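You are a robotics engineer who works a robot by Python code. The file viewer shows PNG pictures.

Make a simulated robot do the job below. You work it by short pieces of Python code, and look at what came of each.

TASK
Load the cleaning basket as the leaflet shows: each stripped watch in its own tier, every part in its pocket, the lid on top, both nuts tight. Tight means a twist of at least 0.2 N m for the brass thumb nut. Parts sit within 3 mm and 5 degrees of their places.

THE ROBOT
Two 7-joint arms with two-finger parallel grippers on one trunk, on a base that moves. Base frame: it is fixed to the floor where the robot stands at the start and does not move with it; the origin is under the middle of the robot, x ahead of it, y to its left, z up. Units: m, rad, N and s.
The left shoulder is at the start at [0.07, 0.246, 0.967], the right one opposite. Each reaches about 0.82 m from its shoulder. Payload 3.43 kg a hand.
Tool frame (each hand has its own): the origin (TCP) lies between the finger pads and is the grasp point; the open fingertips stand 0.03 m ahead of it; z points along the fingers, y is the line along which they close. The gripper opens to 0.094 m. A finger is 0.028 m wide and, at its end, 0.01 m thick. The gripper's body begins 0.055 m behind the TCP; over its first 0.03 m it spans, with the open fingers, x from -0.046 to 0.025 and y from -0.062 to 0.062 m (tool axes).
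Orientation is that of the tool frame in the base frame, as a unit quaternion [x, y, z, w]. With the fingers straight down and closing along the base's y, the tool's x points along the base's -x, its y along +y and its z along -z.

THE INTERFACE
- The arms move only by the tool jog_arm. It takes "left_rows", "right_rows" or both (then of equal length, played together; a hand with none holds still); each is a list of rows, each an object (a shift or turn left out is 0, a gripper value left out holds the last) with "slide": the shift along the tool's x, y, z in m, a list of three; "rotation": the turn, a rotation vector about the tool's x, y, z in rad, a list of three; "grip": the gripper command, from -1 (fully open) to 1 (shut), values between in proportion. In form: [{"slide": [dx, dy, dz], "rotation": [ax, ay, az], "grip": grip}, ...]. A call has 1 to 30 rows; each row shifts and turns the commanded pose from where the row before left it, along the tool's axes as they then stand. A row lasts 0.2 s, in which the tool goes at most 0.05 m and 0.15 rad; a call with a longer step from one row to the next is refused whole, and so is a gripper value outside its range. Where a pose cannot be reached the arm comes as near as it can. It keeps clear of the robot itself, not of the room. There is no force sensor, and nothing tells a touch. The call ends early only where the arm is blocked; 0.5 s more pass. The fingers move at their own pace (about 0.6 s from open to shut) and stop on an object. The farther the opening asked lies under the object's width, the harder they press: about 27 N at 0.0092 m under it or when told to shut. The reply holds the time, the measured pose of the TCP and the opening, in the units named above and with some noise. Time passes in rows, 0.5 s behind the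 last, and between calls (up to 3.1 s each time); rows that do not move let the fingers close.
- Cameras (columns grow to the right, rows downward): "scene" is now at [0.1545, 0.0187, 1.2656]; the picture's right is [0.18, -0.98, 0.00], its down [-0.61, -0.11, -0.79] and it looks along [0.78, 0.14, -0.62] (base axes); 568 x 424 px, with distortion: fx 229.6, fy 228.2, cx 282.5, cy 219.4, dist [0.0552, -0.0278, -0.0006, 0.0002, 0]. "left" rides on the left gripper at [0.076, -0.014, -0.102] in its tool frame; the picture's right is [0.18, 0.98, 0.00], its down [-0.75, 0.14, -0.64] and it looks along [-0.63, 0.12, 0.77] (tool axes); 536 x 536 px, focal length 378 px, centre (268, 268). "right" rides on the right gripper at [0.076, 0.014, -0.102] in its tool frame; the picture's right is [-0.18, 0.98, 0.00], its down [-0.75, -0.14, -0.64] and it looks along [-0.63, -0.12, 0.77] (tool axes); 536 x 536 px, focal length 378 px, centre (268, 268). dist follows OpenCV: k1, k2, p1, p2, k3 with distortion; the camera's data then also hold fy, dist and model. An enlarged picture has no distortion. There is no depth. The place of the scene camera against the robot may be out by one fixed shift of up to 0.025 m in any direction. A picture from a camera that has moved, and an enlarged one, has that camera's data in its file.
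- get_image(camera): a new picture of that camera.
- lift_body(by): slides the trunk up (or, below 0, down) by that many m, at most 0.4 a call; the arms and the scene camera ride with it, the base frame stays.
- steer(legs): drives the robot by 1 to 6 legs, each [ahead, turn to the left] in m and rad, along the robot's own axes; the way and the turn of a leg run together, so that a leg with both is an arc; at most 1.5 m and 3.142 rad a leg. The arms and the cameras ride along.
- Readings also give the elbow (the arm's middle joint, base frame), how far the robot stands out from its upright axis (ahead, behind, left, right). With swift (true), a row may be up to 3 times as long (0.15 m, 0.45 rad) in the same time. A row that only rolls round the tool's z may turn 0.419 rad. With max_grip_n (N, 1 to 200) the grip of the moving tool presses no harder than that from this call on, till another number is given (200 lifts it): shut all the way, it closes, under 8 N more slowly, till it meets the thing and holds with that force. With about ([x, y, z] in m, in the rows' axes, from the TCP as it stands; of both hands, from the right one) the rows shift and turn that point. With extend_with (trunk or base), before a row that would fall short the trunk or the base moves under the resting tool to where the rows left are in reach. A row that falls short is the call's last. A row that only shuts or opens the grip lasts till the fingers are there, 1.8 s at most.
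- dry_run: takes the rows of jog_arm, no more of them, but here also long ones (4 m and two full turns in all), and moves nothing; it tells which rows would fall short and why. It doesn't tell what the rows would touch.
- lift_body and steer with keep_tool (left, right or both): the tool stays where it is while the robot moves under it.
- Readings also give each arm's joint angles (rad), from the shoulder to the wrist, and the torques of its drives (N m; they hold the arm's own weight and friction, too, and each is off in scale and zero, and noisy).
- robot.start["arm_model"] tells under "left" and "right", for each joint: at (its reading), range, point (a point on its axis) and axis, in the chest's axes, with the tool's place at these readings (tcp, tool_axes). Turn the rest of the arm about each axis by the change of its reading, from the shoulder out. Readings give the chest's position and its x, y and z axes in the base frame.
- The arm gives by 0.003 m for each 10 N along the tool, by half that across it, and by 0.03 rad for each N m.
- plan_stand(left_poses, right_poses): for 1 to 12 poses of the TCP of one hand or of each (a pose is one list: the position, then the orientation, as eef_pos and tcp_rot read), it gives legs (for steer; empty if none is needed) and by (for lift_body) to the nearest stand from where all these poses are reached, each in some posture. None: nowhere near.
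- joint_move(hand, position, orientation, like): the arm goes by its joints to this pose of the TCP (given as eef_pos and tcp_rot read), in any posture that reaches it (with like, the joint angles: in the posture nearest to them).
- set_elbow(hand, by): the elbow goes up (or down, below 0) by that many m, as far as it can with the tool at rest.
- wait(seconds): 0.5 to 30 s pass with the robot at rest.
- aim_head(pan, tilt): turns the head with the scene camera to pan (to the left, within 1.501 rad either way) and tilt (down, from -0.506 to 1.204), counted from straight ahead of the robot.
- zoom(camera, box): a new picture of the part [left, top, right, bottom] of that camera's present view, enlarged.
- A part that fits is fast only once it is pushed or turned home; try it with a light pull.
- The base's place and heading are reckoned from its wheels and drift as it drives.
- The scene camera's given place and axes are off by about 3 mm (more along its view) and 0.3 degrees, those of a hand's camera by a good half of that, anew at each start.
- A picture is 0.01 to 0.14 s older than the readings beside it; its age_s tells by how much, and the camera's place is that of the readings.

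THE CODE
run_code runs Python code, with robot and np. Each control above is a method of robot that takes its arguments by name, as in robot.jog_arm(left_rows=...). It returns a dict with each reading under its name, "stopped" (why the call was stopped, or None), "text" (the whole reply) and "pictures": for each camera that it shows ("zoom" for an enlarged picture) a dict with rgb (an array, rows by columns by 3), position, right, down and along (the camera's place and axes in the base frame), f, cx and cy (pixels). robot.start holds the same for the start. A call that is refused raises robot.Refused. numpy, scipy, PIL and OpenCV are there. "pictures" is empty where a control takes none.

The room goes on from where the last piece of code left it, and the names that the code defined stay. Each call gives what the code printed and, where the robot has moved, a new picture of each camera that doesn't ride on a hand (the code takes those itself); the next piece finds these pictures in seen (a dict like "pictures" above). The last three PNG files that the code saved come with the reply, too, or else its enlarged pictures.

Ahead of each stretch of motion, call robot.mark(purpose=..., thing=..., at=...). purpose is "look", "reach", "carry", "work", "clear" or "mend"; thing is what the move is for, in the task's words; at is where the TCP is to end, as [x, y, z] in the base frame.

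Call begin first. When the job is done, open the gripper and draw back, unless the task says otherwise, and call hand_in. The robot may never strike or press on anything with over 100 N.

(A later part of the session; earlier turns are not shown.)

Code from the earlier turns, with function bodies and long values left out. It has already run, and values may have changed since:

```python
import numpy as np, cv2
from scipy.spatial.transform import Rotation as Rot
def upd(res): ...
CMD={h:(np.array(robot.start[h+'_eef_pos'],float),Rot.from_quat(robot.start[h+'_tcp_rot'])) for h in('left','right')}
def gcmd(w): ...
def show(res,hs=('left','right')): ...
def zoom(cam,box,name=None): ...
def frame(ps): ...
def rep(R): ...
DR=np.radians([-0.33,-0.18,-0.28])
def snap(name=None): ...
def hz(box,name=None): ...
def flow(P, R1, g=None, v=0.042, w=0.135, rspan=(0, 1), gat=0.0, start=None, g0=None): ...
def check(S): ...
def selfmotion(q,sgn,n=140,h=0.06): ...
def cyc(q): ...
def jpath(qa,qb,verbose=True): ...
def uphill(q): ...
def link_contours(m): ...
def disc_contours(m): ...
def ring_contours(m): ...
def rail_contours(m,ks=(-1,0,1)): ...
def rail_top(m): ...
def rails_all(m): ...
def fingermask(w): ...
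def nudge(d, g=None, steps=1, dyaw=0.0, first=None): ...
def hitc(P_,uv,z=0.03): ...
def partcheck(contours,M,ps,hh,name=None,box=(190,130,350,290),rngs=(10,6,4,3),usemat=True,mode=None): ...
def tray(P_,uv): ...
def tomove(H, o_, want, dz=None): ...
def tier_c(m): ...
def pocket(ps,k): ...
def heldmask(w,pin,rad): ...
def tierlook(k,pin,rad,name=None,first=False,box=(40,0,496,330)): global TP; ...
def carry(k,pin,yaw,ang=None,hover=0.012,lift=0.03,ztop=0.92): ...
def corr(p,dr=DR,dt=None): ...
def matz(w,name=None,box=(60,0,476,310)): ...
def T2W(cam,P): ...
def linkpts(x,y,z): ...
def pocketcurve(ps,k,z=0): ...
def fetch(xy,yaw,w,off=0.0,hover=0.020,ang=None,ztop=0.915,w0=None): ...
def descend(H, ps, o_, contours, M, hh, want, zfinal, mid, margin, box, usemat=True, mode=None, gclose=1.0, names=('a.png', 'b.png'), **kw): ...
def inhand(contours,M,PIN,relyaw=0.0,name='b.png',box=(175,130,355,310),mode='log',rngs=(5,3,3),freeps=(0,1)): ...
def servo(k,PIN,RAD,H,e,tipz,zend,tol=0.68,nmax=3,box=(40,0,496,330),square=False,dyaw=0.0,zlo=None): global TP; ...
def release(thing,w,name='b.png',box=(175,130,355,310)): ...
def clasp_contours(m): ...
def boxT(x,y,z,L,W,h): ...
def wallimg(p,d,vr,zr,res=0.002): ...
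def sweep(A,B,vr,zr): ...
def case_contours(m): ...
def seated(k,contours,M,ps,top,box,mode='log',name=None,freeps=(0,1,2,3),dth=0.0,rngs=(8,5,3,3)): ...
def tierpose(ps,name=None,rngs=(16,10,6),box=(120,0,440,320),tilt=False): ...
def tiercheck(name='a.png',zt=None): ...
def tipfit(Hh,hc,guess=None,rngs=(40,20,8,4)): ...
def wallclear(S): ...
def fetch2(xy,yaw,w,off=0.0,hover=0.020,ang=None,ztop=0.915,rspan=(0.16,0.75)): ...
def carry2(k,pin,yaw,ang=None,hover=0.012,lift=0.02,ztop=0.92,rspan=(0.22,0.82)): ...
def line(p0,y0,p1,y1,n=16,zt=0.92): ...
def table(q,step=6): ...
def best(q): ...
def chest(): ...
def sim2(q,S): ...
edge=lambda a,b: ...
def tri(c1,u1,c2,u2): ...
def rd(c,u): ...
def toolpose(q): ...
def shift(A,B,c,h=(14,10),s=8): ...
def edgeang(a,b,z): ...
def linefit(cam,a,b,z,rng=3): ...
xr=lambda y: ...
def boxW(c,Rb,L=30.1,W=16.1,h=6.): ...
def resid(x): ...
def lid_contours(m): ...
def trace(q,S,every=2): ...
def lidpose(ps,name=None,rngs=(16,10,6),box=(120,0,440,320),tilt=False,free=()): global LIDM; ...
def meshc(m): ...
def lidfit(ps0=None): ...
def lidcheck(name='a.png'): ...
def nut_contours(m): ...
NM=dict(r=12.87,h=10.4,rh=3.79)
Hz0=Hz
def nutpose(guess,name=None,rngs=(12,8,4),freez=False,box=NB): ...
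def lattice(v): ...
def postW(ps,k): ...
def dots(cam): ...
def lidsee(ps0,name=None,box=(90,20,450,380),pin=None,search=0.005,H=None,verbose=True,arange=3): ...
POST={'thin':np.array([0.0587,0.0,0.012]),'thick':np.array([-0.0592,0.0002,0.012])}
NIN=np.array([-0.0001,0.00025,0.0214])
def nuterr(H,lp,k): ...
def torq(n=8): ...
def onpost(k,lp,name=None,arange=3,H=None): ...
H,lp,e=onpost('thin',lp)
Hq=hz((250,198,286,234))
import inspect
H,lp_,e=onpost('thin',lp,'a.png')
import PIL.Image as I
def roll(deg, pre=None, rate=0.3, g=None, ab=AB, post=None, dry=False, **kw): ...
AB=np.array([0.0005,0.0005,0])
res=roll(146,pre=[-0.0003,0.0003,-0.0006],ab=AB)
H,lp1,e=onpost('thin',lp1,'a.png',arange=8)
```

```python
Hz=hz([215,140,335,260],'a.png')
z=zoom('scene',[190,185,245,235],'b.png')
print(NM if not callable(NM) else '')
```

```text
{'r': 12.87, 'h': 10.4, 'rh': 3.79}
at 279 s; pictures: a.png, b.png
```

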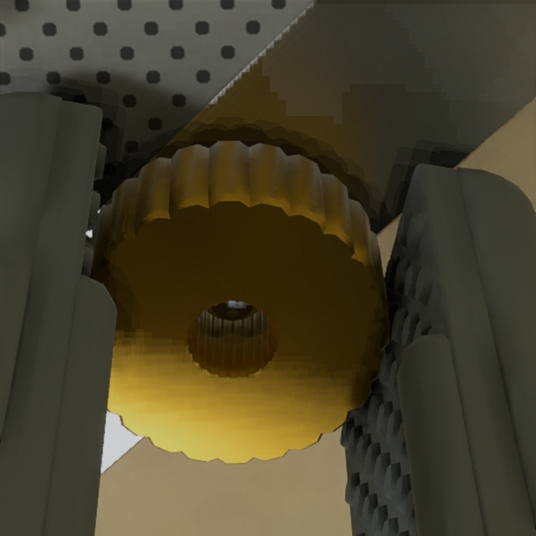

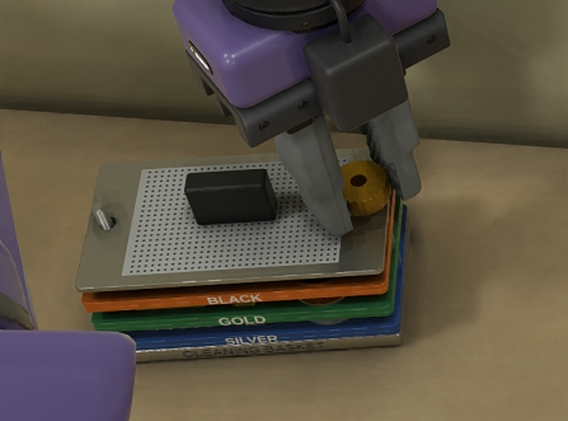

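```python
t,R=H['tool']
H2,Hz,p,o_=nutpose(t+R.apply(NIN),'a.png',rngs=(8,4))
import os
print(sorted(os.listdir('.')))
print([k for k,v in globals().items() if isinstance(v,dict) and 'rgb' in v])
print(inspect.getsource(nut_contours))
```

```text
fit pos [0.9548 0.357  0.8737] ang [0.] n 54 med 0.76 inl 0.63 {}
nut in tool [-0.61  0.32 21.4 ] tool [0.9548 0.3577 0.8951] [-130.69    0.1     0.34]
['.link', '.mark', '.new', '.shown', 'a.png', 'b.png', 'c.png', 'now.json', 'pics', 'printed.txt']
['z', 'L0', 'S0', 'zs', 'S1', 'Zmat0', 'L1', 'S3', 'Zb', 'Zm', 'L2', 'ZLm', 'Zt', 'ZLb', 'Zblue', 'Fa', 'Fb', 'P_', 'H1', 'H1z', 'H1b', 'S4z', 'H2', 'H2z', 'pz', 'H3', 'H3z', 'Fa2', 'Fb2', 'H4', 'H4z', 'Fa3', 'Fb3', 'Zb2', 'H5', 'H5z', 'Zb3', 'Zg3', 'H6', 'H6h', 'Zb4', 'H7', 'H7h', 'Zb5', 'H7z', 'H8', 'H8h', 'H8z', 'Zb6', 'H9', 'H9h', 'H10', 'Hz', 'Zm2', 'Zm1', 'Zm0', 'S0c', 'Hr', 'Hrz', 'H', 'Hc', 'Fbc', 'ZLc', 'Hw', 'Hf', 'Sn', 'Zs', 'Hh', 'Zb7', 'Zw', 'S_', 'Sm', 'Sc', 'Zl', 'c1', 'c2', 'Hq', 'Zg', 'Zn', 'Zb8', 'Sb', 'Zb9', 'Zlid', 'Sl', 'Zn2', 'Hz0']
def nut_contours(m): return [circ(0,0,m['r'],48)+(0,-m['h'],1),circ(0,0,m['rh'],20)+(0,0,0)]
at 279 s; pictures: a.png
```

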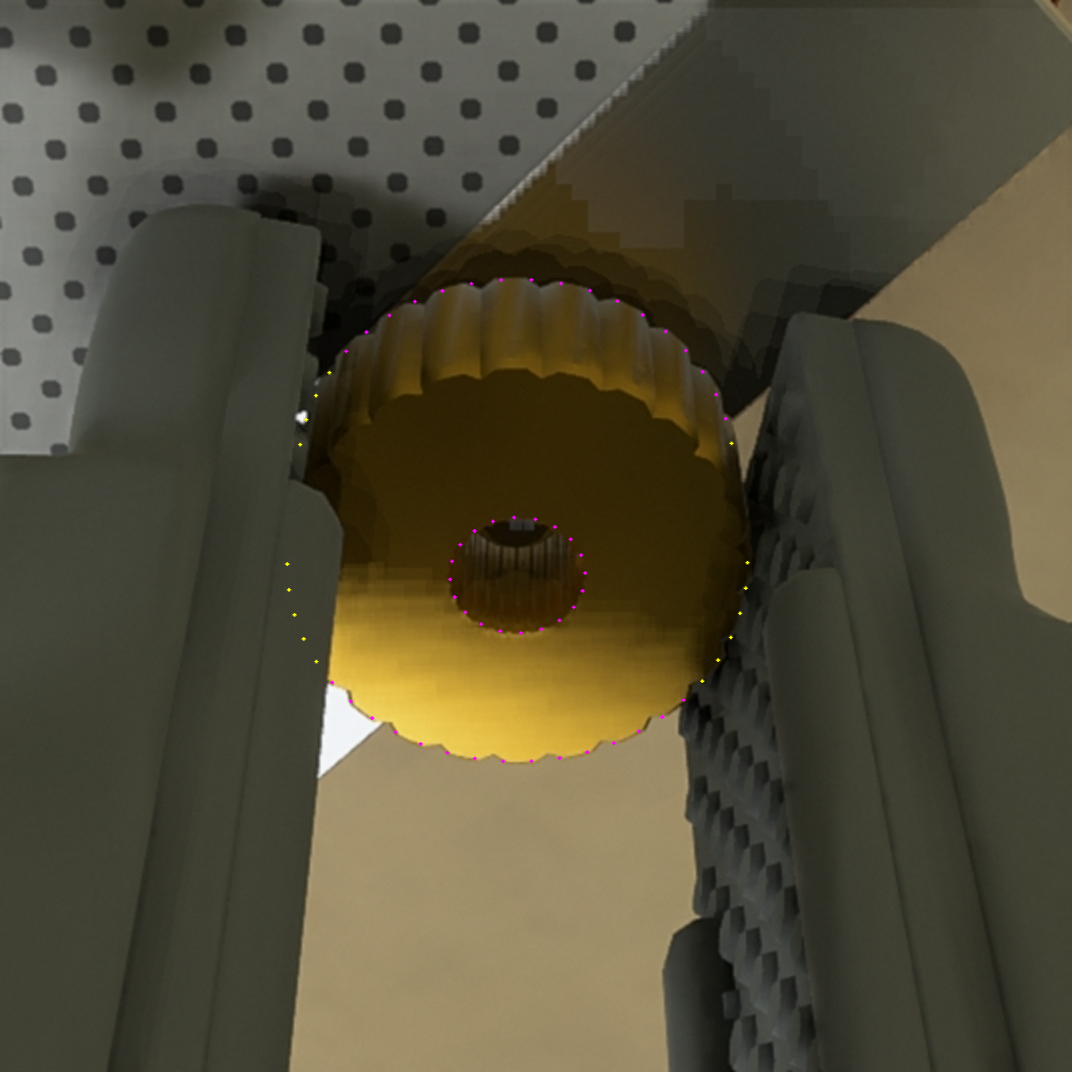

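```python
fs=sorted(os.listdir('pics'),key=lambda f:os.path.getmtime('pics/'+f));print(len(fs),fs[-14:])
for k in ['Hz0','Zn','Zn2','Hz','Hq']:
    v=globals()[k];print(k,v['rgb'].shape,np.round(v['position'],4),v['f'],v['cx'],v['cy'],rep(v['tool'][1]) if 'tool' in v else '')
def crop(v,box,s=4,gam=0.5):
    a=v['rgb'][box[1]:box[3],box[0]:box[2]].astype(float)/255;a=(a/max(a.max(),1e-3))**gam
    return np.array(I.fromarray((a*255).astype(np.uint8)).resize((a.shape[1]*s,a.shape[0]*s),I.LANCZOS))
I.fromarray(np.hstack([crop(Hz0,(200,230,320,350)),crop(Hz,(200,230,320,350))])).save('a.png')
I.fromarray(Hz0['rgb']).save('b.png')
```

```text
1594 ['814_scene.png', '960_left.json', '931_left.png', '298_scene.json', '723_zoom.png', '019_scene.png', '267_left.json', '149_zoom.png', '331_zoom.png', '279_left.json', '061_left.png', '935_zoom.json', '545_zoom.json', '542_zoom.png']
Hz0 (536, 536, 3) [0.9126 0.2454 0.9577] 1265.7 261.3 529.3 [29.75 -0.02  0.38]
Zn (421, 568, 3) [0.4175 0.0313 1.531 ] 1073.4 642.0 324.2 
Zn2 (421, 568, 3) [0.4176 0.0313 1.5299] 3223.5 809.1 258.4 
Hz (536, 536, 3) [0.992  0.4236 0.9948] 1265.7 261.3 462.3 [-130.69    0.1     0.34]
Hq (536, 536, 3) [1.0122 0.306  0.9946] 5625.1 268.0 1042.2 [125.05  -0.13   0.2 ]
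at 279 s; pictures: a.png, b.png
```

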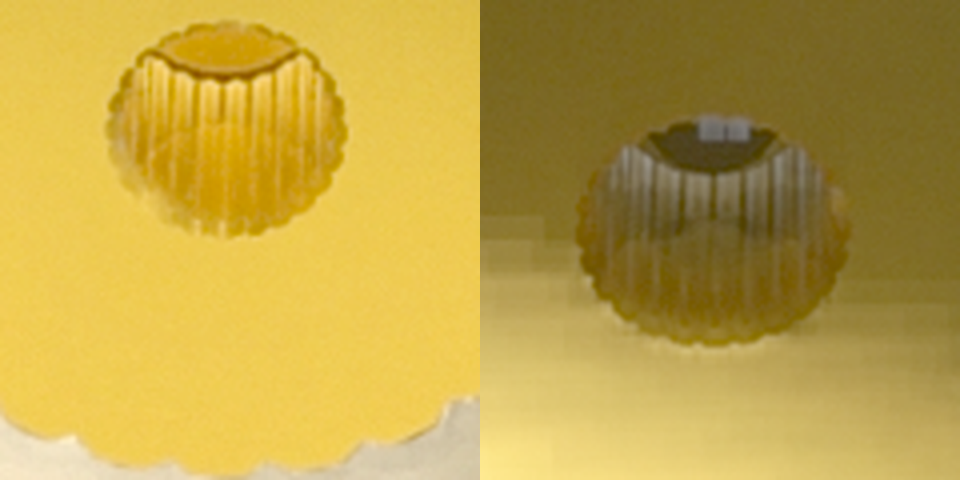

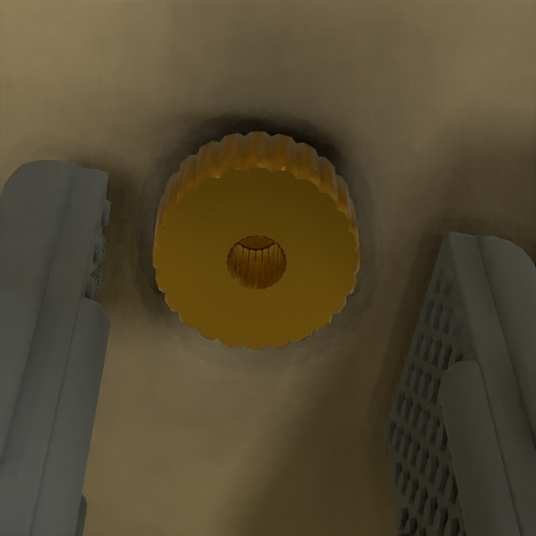

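```python
s=5625.1/378.0
cxb=268-(Hq['cx']-268)/s; w=536/s
print(w,cxb)
# same box as Hq: centre from its principal point
l=268-Hq['cx']/s; t_=268-Hq['cy']/s
print(l,t_,l+w,t_+w)
Hq2=hz([int(round(l)),int(round(t_)),int(round(l+w)),int(round(t_+w))])
I.fromarray(np.hstack([crop(Hq,(0,0,536,536),1,0.6),crop(Hq2,(0,0,536,536),1,0.6)])).save('a.png')
```

```text
36.01855967005031 268.0
249.99072016497485 197.9654050594656 286.00927983502515 233.98396472951592
at 279 s; pictures: a.png
```

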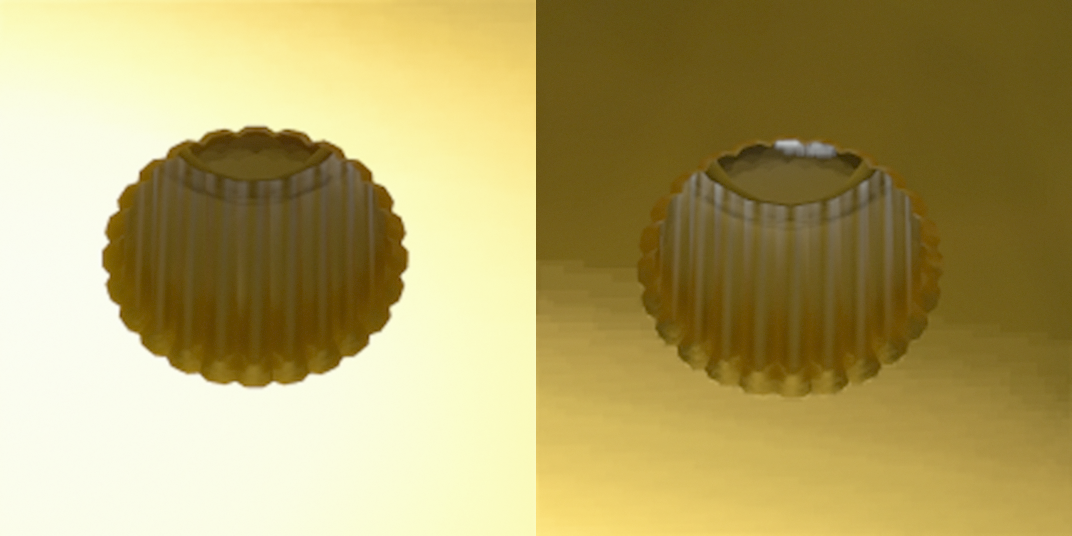

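```python
def turnrows(a,rate=0.41):
    n=max(1,int(np.ceil(abs(a)/rate+0.9)));w=np.ones(n)
    if n>2: w[0]=0.55;w[-1]=0.55
    return [{'rotation':[0,0,float(x)]} for x in w/w.sum()*a]
def run(rows,ab=None,dry=False,**kw):
    # plays raw rows (about the point ab) and keeps CMD
    ab=AB if ab is None else np.array(ab,float);p,R=CMD['left'];c=p+R.apply(ab);S=[]
    for r in rows:
        c=c+R.apply(r.get('slide',[0,0,0]));R=R*Rot.from_rotvec(r.get('rotation',[0,0,0]));S.append((c-R.apply(ab),R,None))
    wc=wallclear(S);print('wall',wc,'rows',len(rows),'end yaw',rep(R))
    if dry or wc<0.005: print('not played');return None
    res=upd(robot.jog_arm(left_rows=rows,about=[float(x) for x in ab],**kw));CMD['left']=S[-1][:2]
    show(res,('left',));print(' torq',res['left_joint torques'])
    if res['stopped']: print(res['text'])
    return res
def sl(d,R=None,g=None):
    R=CMD['left'][1] if R is None else R;r={'slide':[float(x) for x in R.inv().apply(d)]}
    if g is not None: r['grip']=float(g)
    return r
GO=gcmd(0.034);print(GO)
robot.mark(purpose='work',thing='brass thumb nut',at=[0.9574,0.3587,0.895])
rows=[sl([0,0,0.0015],g=GO),{'grip':float(GO)}]+turnrows(np.radians(-256))
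res=run(rows)
H,lp1,e=onpost('thin',lp1,None,arange=4)
t,R=H['tool'];print('post in tool',(R.inv().apply(postW(lp1,'thin')-t)*1000).round(2),'CMD-act',CMD['left'][0]-t)
g_=postW(lp1,'thin')+[0,0,0.0045]
H2,Hz,p,o_=nutpose(g_,'a.png',rngs=(12,8,4))
HB=[250,198,286,234]
Hq3=hz(HB,'b.png')
```

```text
0.276595744680851
wall 0.0132 rows 14 end yaw [125.12  -0.04   0.16]
t 283.0 stopped None
left [0.955, 0.3579, 0.8936] ypr [125.33   0.15   0.05] w 0.034 q [1.902, 0.539, -0.792, 1.393, 1.168, -0.894, 1.55]
 torq [9.52, -5.16, -5.26, -5.96, 0.06, -0.05, 0.06]
dots 132 lead 0.1 med 0.04 lid [0.9388 0.4125 0.8576] [15.58 -0.23 -0.01]
post-nut xy [-1.27 -0.6 ] tip below nut top 2.63 tilt [0.02 0.27]
post in tool [-0.35  1.62 24.04] CMD-act [0.0016 0.001  0.0009]
fit pos [0.9552 0.3554 0.8741] ang [0.] n 30 med 1.00 inl 0.50 {}
nut in tool [ 0.5   1.45 19.54] tool [0.9562 0.3567 0.8937] [125.34   0.02   0.27]
at 283 s; pictures: scene, a.png, b.png
```

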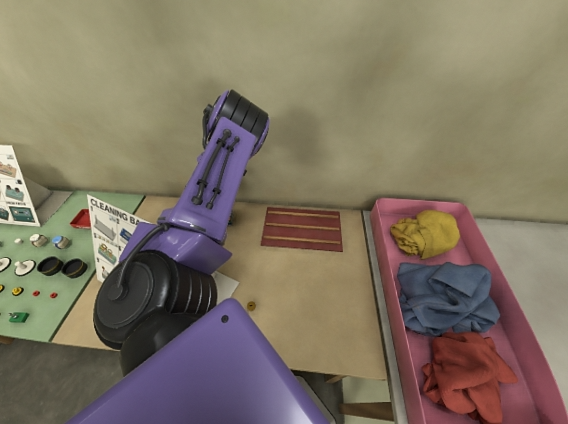

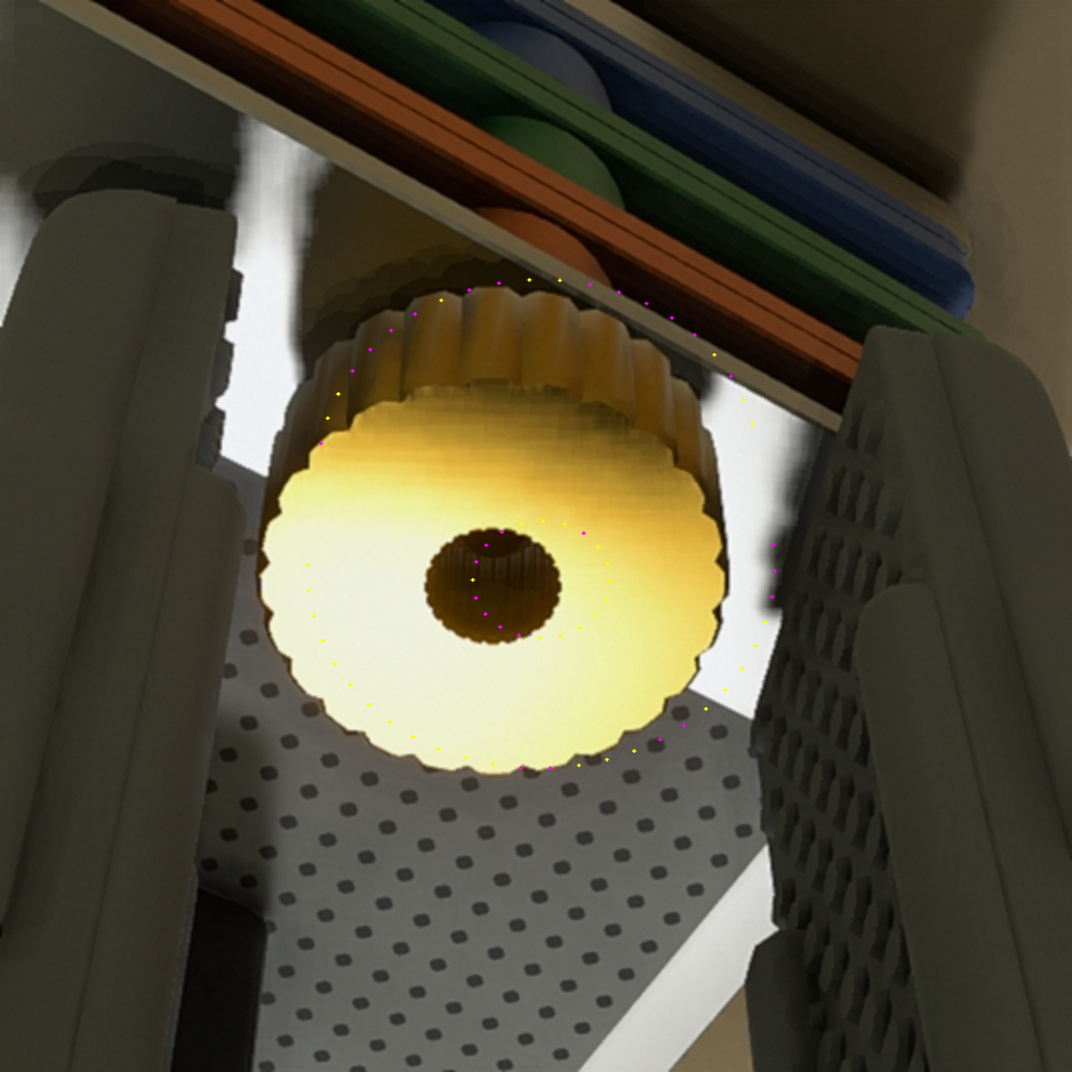

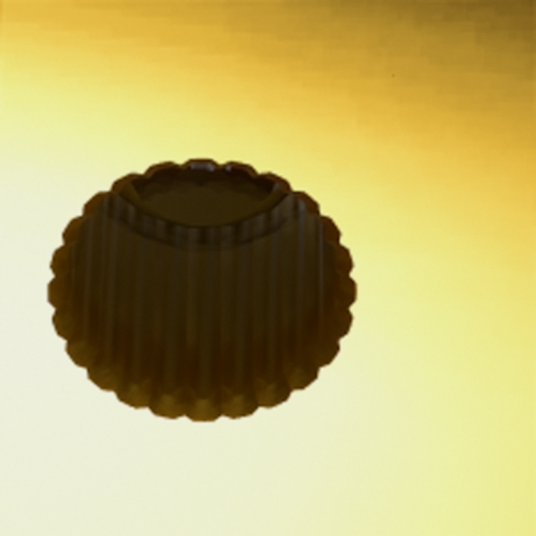

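```python
t,R=H['tool']
g_=t+R.apply([0.0,-0.0012,0.0195])
H2,Hz,p,o_=nutpose(g_,'a.png',rngs=(8,4))
Ro=frame(np.r_[lp1[:4]])[1];p0=np.r_[(p[:3]-Ro@POST['thin'])[:2],lp1[2:4]]
H,lp1=lidsee(p0,'b.png',pin=o_,H=H2,arange=3)
t,R=H['tool'];print('post in tool',(R.inv().apply(postW(lp1,'thin')-t)*1000).round(2),'CMD-act',CMD['left'][0]-t)
```

```text
fit pos [0.9568 0.3575 0.8741] ang [0.] n 70 med 0.73 inl 0.66 {}
nut in tool [-0.32 -1.06 19.5 ] tool [0.9562 0.3567 0.8937] [125.34   0.02   0.27]
dots 137 lead 1.1 med 0.04 lid [0.9417 0.4133 0.8576] [15.57 -0.32 -0.05]
post in tool [ 0.72 -1.23 23.97] CMD-act [0.0016 0.001  0.0009]
at 283 s; pictures: a.png, b.png
```

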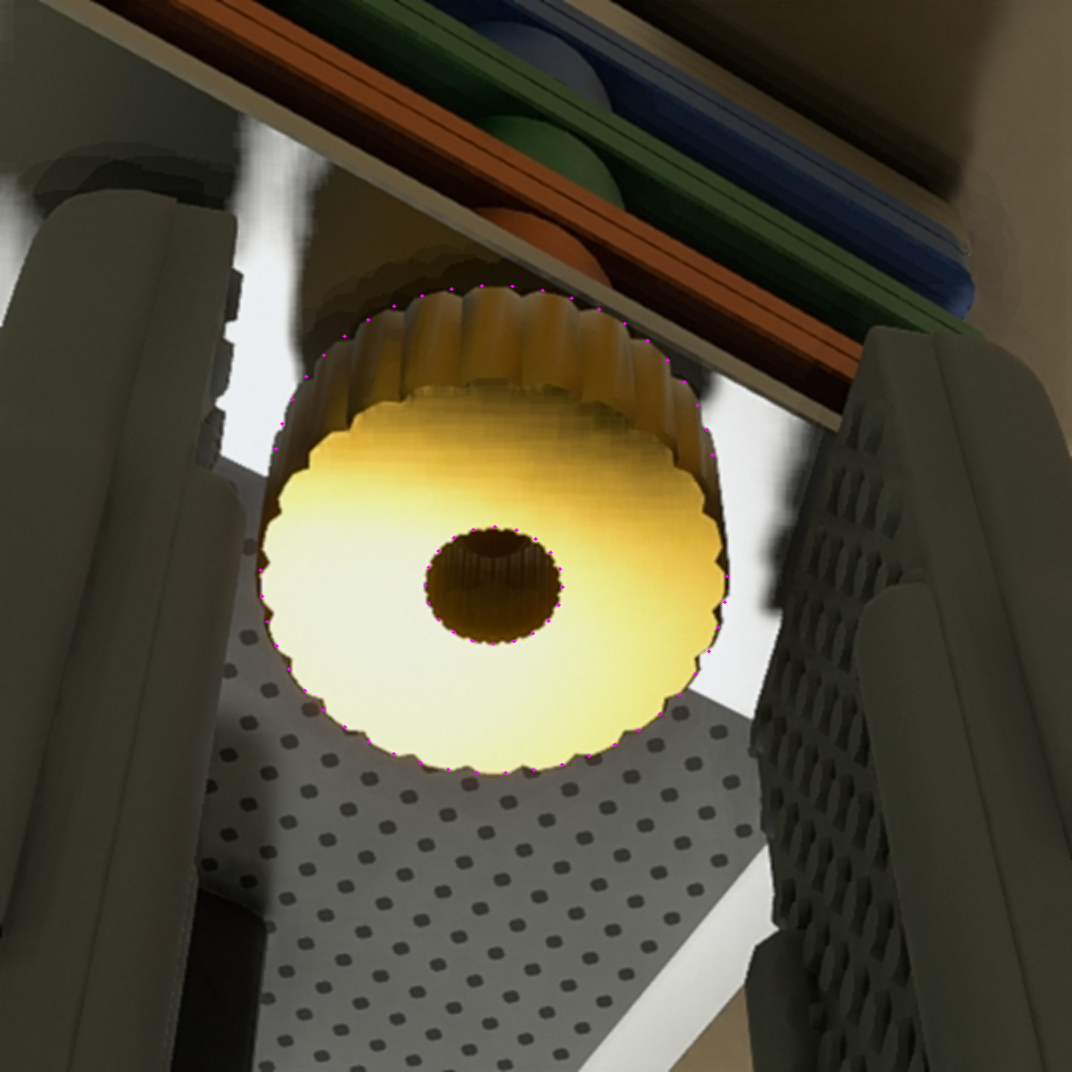

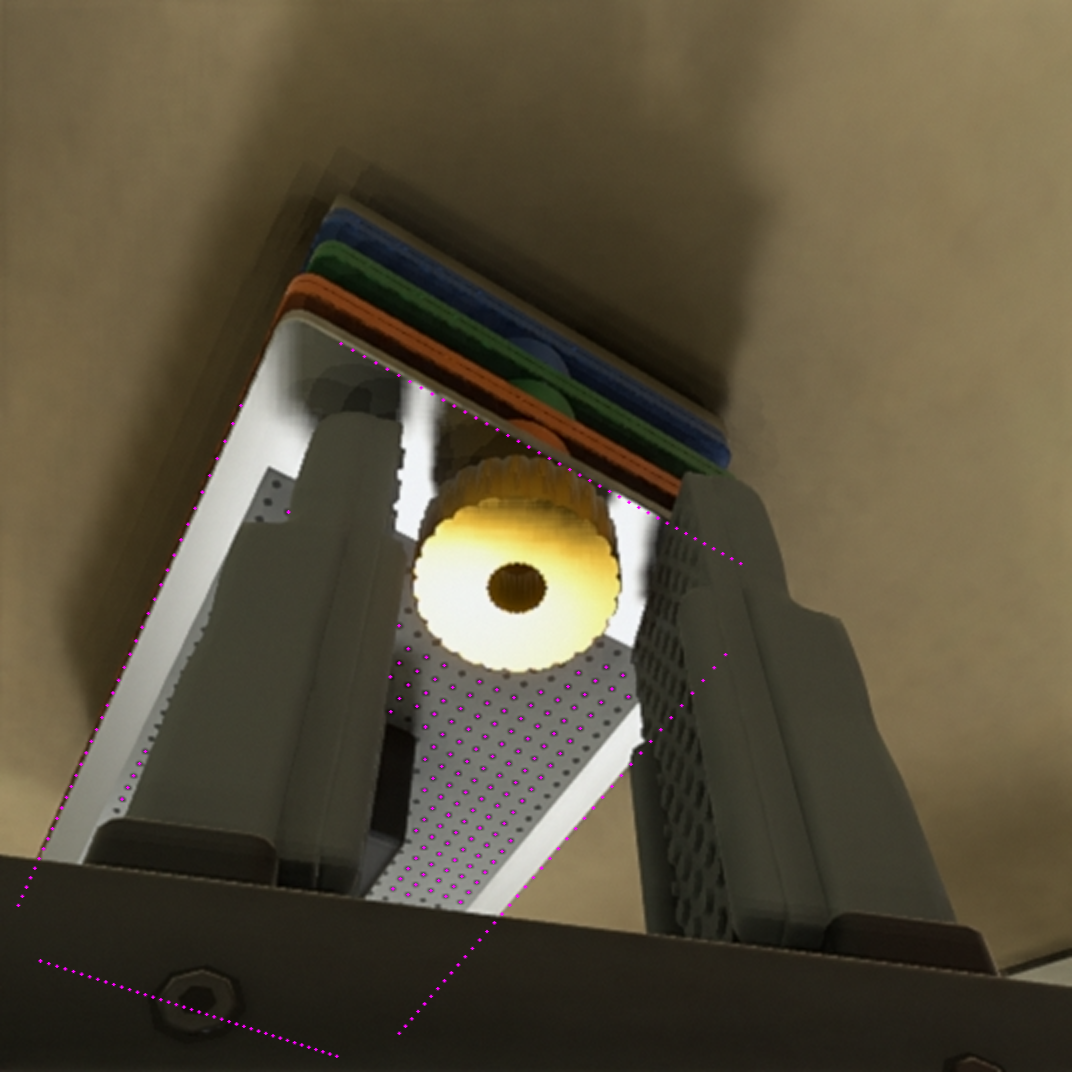

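```python
R=CMD['left'][1]
rows=[sl([0.0007,0.0010,0]),{'grip':1.0},sl([0,0,-0.001])]+turnrows(np.radians(256))
res=run(rows)
def measure(k,lp,guess=None,names=('a.png','b.png'),arange=8):
    H=snap();t,R=H['tool'];g_=t+R.apply([-0.0003,0.0002,0.0198] if guess is None else guess)
    H2,Hz,p,o_=nutpose(g_,names[0],rngs=(12,8,4))
    Ro=frame(np.r_[lp[:4]])[1];t,R=H2['tool'];p0=np.r_[(p[:3]+R.apply([0.001,0,0])-Ro@POST[k])[:2],lp[2:4]]
    H,lp=lidsee(p0,names[1],pin=o_,H=H2,arange=arange)
    t,R=H['tool'];q=R.inv().apply(postW(lp,k)-t)*1000;o=o_*1000
    print('post in tool',q.round(2),'height by ray %.2f'%(q[2]-o[2]+(q[0]-o[0])*(o[2]+102)/(76-o[0])),'CMD-act',CMD['left'][0]-t)
    return H,lp,o_
H,lp1,o_=measure('thin',lp1,names=(None,'a.png'))
Hq4=hz(HB,'b.png')
```

```text
wall 0.0124 rows 15 end yaw [-130.88   -0.14   -0.07]
t 286.9 stopped None
left [0.9551, 0.3576, 0.894] ypr [-130.97    0.06    0.15] w 0.0233 q [2.393, 1.007, -0.508, 1.4, -0.182, -0.712, -2.211]
 torq [6.79, -10.78, 1.05, -5.61, -0.19, -0.52, -0.02]
fit pos [0.9554 0.3571 0.8731] ang [0.] n 45 med 0.62 inl 0.62 {}
nut in tool [-0.26  0.19 19.8 ] tool [0.9553 0.3575 0.8929] [-130.99   -0.14    0.35]
dots 260 lead 2.5 med 0.03 lid [0.9405 0.4145 0.8571] [15.28 -0.   -0.2 ]
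post in tool [ 0.79 -0.01 23.6 ] height by ray 5.47 CMD-act [0.0023 0.0005 0.0007]
at 287 s; pictures: scene, a.png, b.png
```

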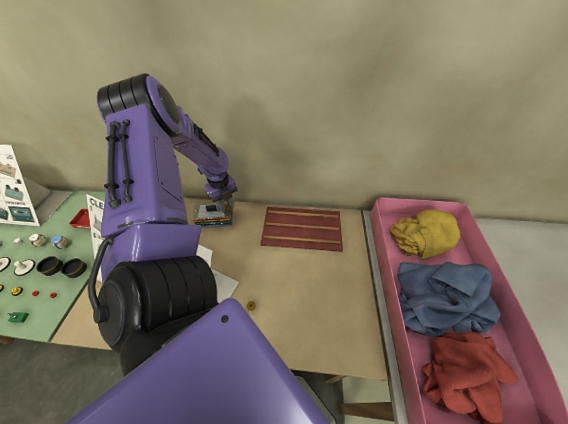

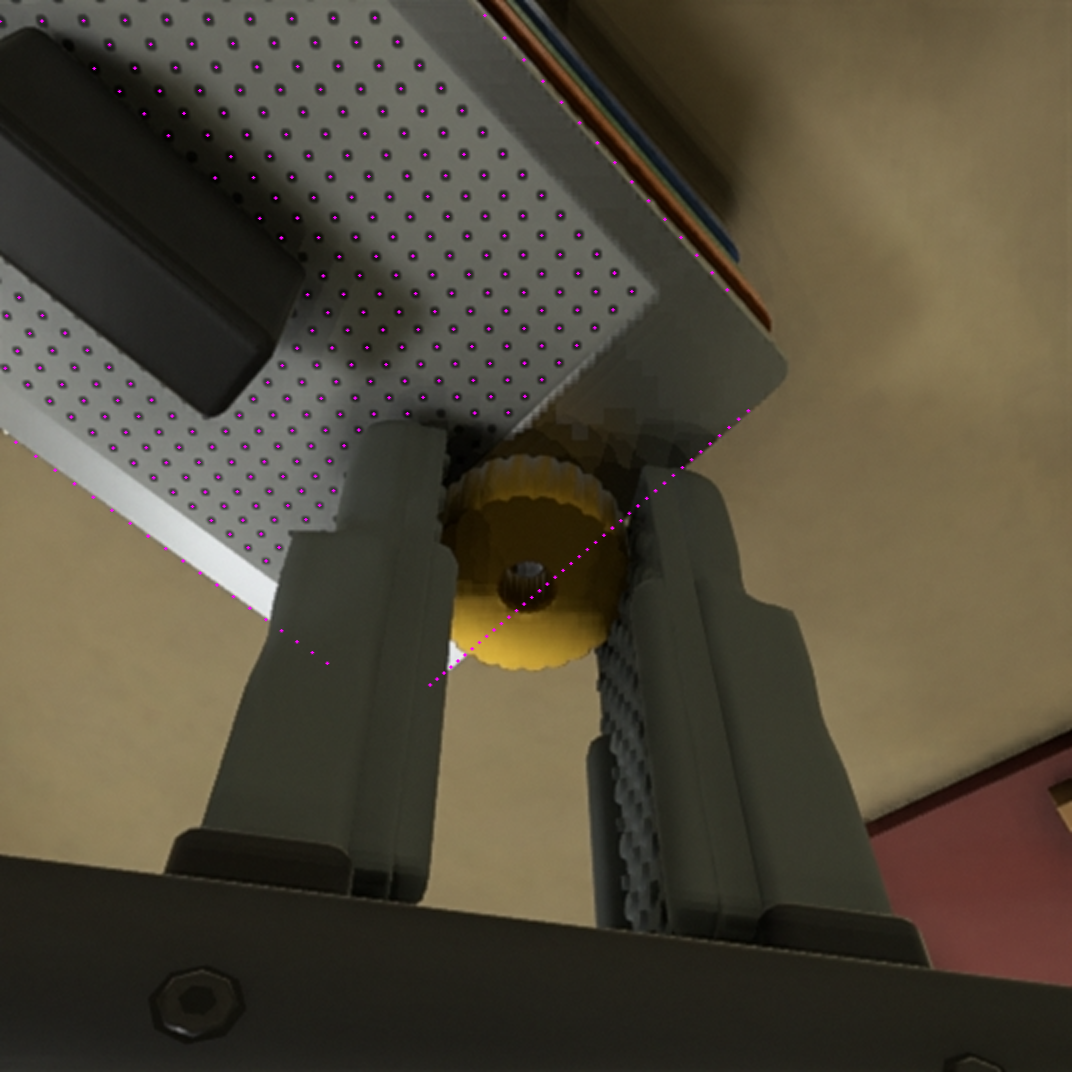

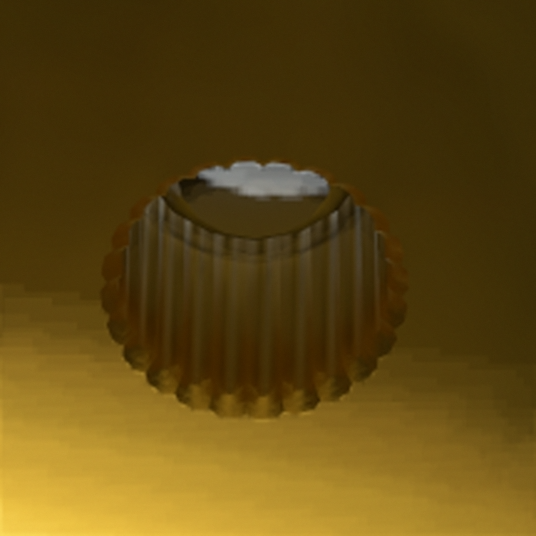

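```python
import io,contextlib
def quiet(f,*a,**k):
    with contextlib.redirect_stdout(io.StringIO()): return f(*a,**k)
def theta(k,lp,pin,arange=8):
    H=snap();t,R=H['tool'];Ro=frame(np.r_[lp[:4]])[1];p0=np.r_[(t+R.apply([0.0008,0,0.024])-Ro@POST[k])[:2],lp[2:4]]
    H,lp=quiet(lidsee,p0,None,pin=pin,H=H,arange=arange);t,R=H['tool']
    return H,lp,R.inv().apply(postW(lp,k)-t)*1000
def feel(k,lp,pin,steps,pre=None,tq=0.13,dth=1.2):
    th0=lp[3];rows=list(pre or [])
    for a in steps:
        a=np.radians(a);n=int(np.ceil(a/0.41));rows+=[{'rotation':[0,0,float(a/n)]}]*n
        res=quiet(run,rows);rows=[]
        if res is None: print('refused');return lp,'wall'
        T=res['left_joint torques'][6];H,lp,q=theta(k,lp,pin,arange=8)
        print('t',res['time'],'yaw',rep(H['tool'][1])[0],'cmd',rep(CMD['left'][1])[0],'T7',T,'theta %.2f'%np.degrees(lp[3]),'post',q.round(2),'w',res['left_width'],res['stopped'])
        if res['stopped'] or abs(T+0.02)>tq or abs(np.degrees(lp[3]-th0))>dth: return lp,'seat'
    return lp,'free'
def back(deg,up,press,shift=(0,0)):
    R=CMD['left'][1];a=np.radians(-deg);R1=R*Rot.from_rotvec([0,0,a])
    return [sl([0,0,up],g=GO),{'grip':float(GO)}]+turnrows(a)+[sl([shift[0],shift[1],0],R1),{'grip':1.0},sl([0,0,-press],R1)]
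lp1,st=feel('thin',lp1,np.array([-0.0003,0.0002,0.0205]),[256/6]*6,pre=back(256,0.0013,0.004))
print(st)
H,lp1,o_=measure('thin',lp1,guess=[-0.0003,0.0002,0.0203],names=(None,'a.png'))
Hq5=hz(HB,'b.png')
```

```text
t 291.9 yaw 82.82 cmd 82.46 T7 -0.04 theta 15.28 post [ 0.84  0.11 24.09] w 0.0244 None
t 292.9 yaw 40.2 cmd 39.79 T7 -0.05 theta 15.45 post [ 0.91 -0.09 23.88] w 0.0244 None
t 294.1 yaw -2.79 cmd -2.88 T7 -0.03 theta 15.30 post [ 0.74 -0.23 23.5 ] w 0.0245 None
t 295.1 yaw -45.32 cmd -45.54 T7 -0.04 theta 15.39 post [ 0.65 -0.29 23.32] w 0.0245 None
t 296.1 yaw -87.97 cmd -88.21 T7 -0.04 theta 15.42 post [ 0.53 -0.24 22.76] w 0.0232 None
t 297.1 yaw -130.77 cmd -130.88 T7 -0.03 theta 15.29 post [ 0.41 -0.11 22.65] w 0.0232 None
free
fit pos [0.9552 0.3572 0.8712] ang [0.] n 50 med 0.82 inl 0.52 {}
nut in tool [-0.9   0.28 20.3 ] tool [0.9556 0.3581 0.8915] [-130.77   -0.      0.22]
dots 262 lead 2.1 med 0.03 lid [0.9403 0.415  0.8567] [15.29 -0.02 -0.1 ]
post in tool [ 0.41 -0.11 22.64] height by ray 4.42 CMD-act [ 0.0021 -0.0001 -0.0006]
at 297 s; pictures: scene, a.png, b.png
```

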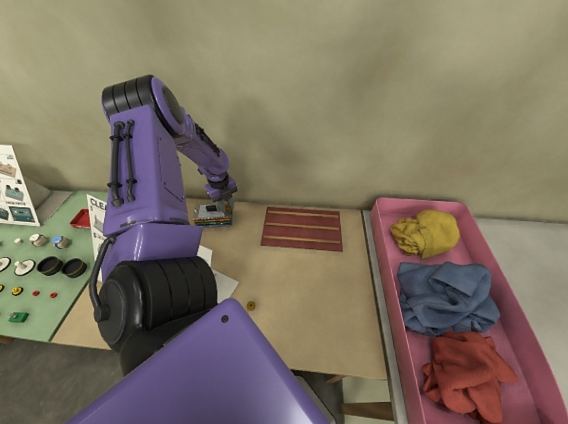

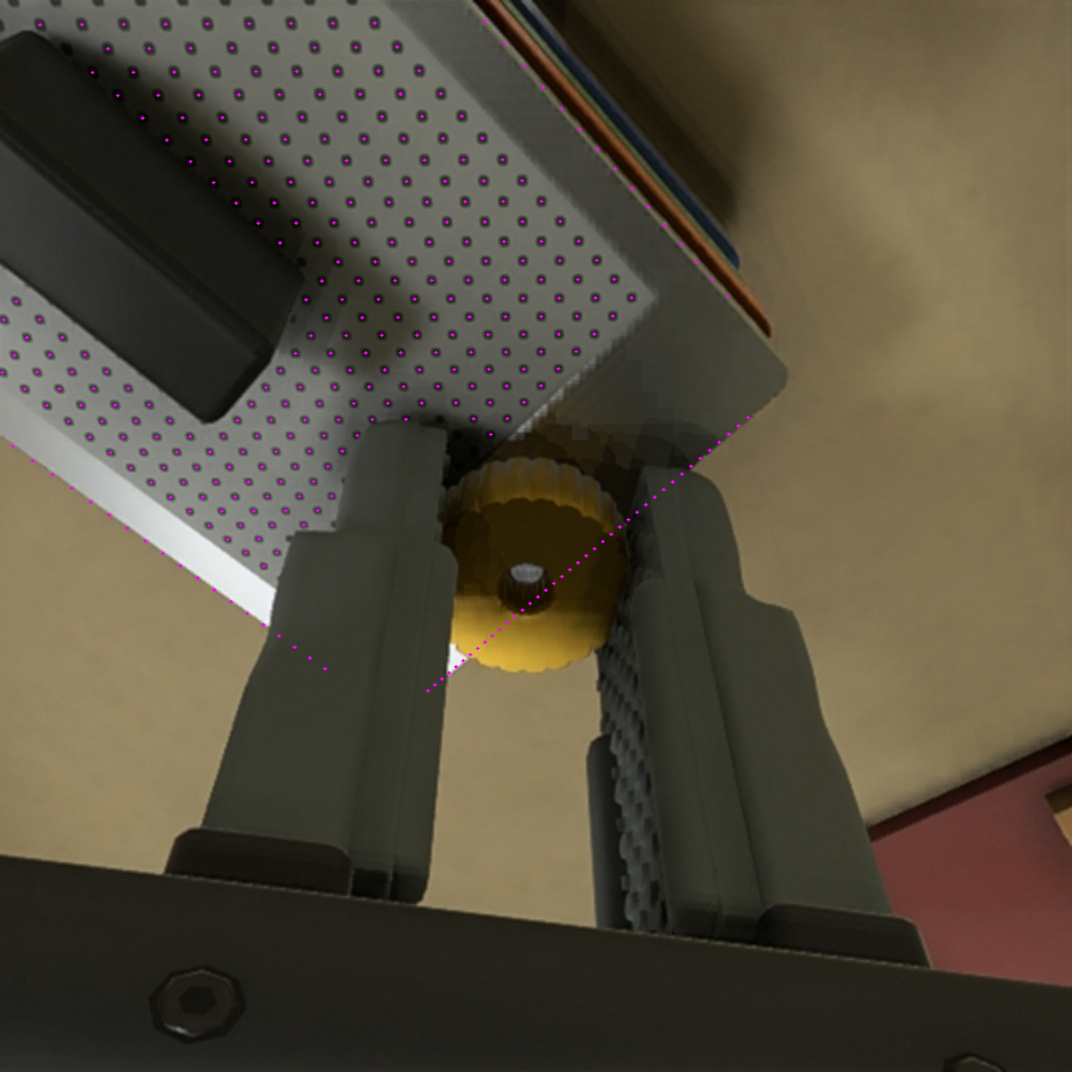

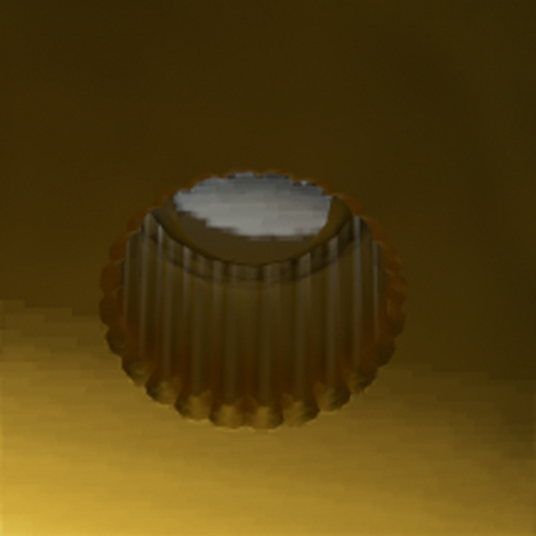

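```python
lp1,st=feel('thin',lp1,np.array([-0.0003,0.0002,0.0205]),[256/6]*6,pre=back(256,0.0033,0.0045))
print(st)
H,lp1,o_=measure('thin',lp1,guess=[-0.0003,0.0002,0.0203],names=(None,'a.png'))
Hq6=hz(HB,'b.png')
```

```text
t 302.1 yaw 82.52 cmd 82.46 T7 -0.01 theta 15.42 post [ 1.07  0.16 22.62] w 0.0247 None
t 303.1 yaw 39.91 cmd 39.79 T7 -0.03 theta 15.45 post [ 1.18 -0.06 22.41] w 0.0245 None
t 304.1 yaw -2.26 cmd -2.88 T7 -0.05 theta 15.55 post [ 1.13 -0.23 22.25] w 0.0245 None
t 305.3 yaw -45.45 cmd -45.54 T7 -0.05 theta 15.55 post [ 0.92 -0.34 22.07] w 0.0245 None
t 306.5 yaw -88.03 cmd -88.21 T7 -0.05 theta 15.54 post [ 0.72 -0.3  21.93] w 0.0245 None
t 307.5 yaw -130.81 cmd -130.88 T7 -0.02 theta 15.46 post [ 0.59 -0.15 21.8 ] w 0.0245 None
free
fit pos [0.9562 0.3567 0.8722] ang [0.] n 51 med 0.74 inl 0.69 {}
nut in tool [-0.7   0.31 20.3 ] tool [0.9563 0.3575 0.8925] [-130.81    0.04    0.46]
dots 254 lead 2.0 med 0.03 lid [0.9411 0.4145 0.8585] [15.46 -0.02 -0.16]
post in tool [ 0.59 -0.15 21.8 ] height by ray 3.55 CMD-act [ 0.0013  0.0005 -0.0028]
at 307 s; pictures: scene, a.png, b.png
```

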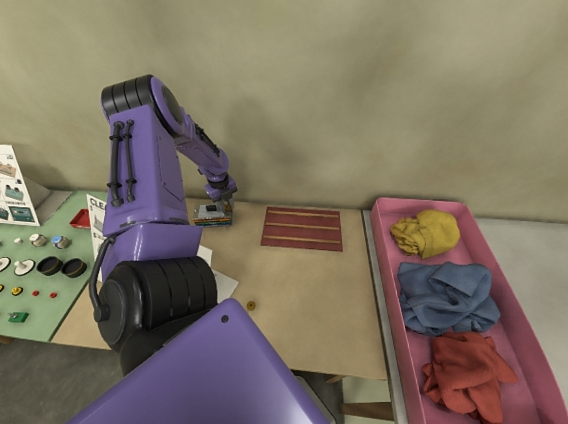

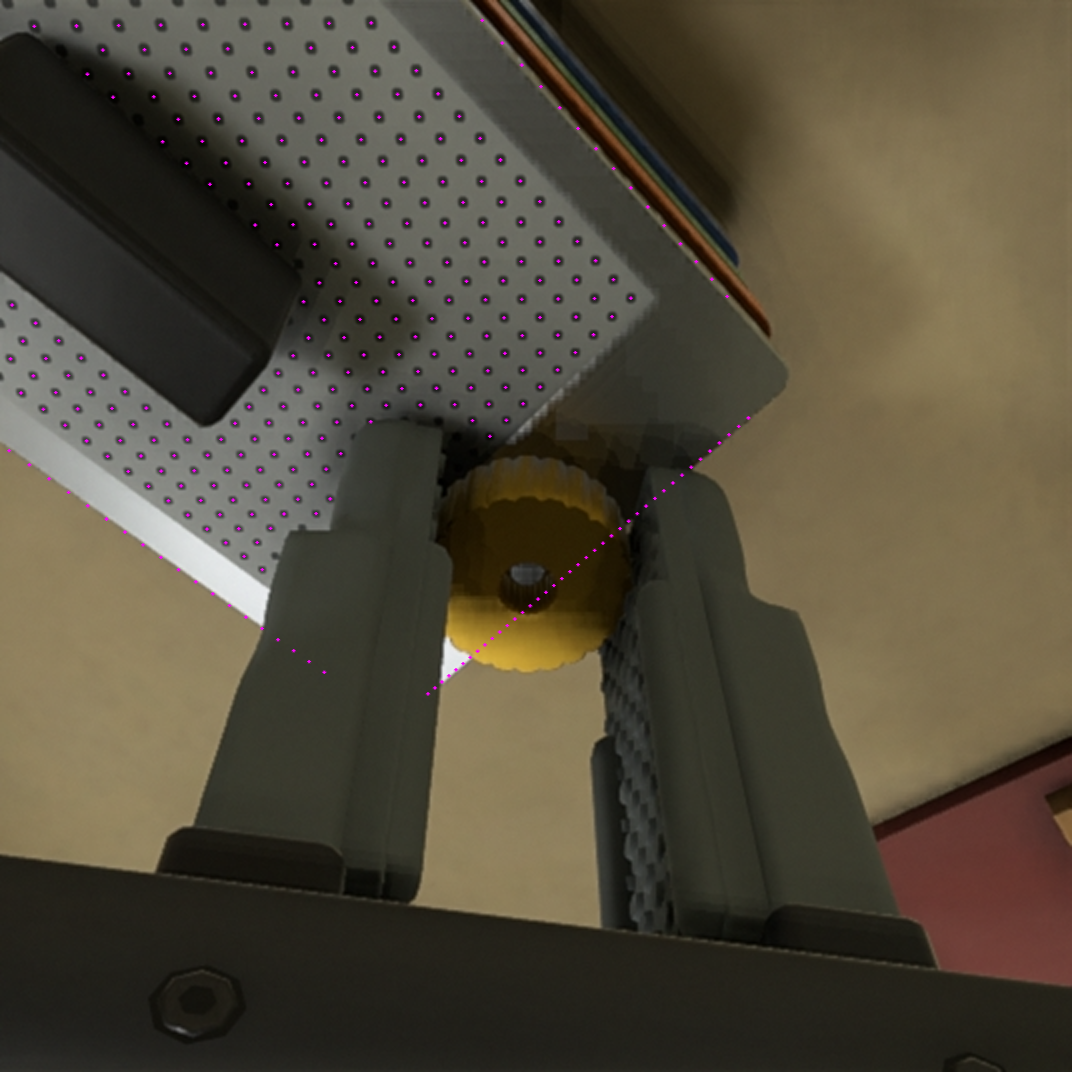

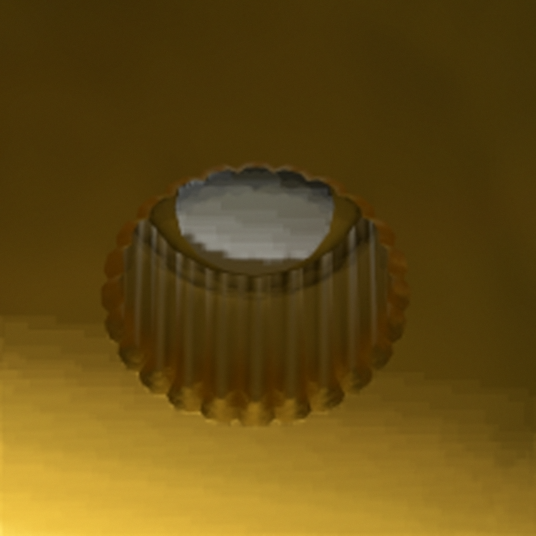

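```python
print(CMD['left'][0])
lp1[2]=0.8572
lp1,st=feel('thin',lp1,np.array([-0.0003,0.0002,0.021]),[256/6]*6,pre=back(256,0.8941-CMD['left'][0][2],0.005))
print(st)
H,lp1,o_=measure('thin',lp1,guess=[-0.0003,0.0002,0.0208],names=(None,'a.png'))
Hq7=hz(HB,'b.png')
```

```text
[0.9576 0.358  0.8897]
t 312.5 yaw 82.86 cmd 82.46 T7 -0.02 theta 15.39 post [ 1.39  0.05 23.26] w 0.0248 None
t 313.5 yaw 39.84 cmd 39.79 T7 -0.04 theta 15.35 post [ 1.46 -0.12 22.89] w 0.0248 None
t 314.5 yaw -2.49 cmd -2.88 T7 -0.07 theta 15.37 post [ 1.34 -0.18 22.71] w 0.0248 None
t 315.5 yaw -45.35 cmd -45.54 T7 0.0 theta 15.38 post [ 1.17 -0.21 22.51] w 0.0248 None
t 316.5 yaw -88.17 cmd -88.21 T7 -0.03 theta 15.40 post [ 1.02 -0.18 22.32] w 0.0248 None
t 317.5 yaw -130.6 cmd -130.88 T7 -0.05 theta 15.31 post [ 0.94 -0.09 22.16] w 0.0248 None
free
fit pos [0.9555 0.3569 0.8709] ang [0.] n 52 med 0.46 inl 0.83 {}
nut in tool [-0.08  0.29 20.8 ] tool [0.9552 0.3573 0.8916] [-130.6    -0.02    0.47]
dots 255 lead 2.4 med 0.03 lid [0.9404 0.4145 0.8574] [15.31  0.01 -0.12]
post in tool [ 0.94 -0.09 22.16] height by ray 3.01 CMD-act [ 0.0025  0.0007 -0.0025]
at 317 s; pictures: scene, a.png, b.png
```

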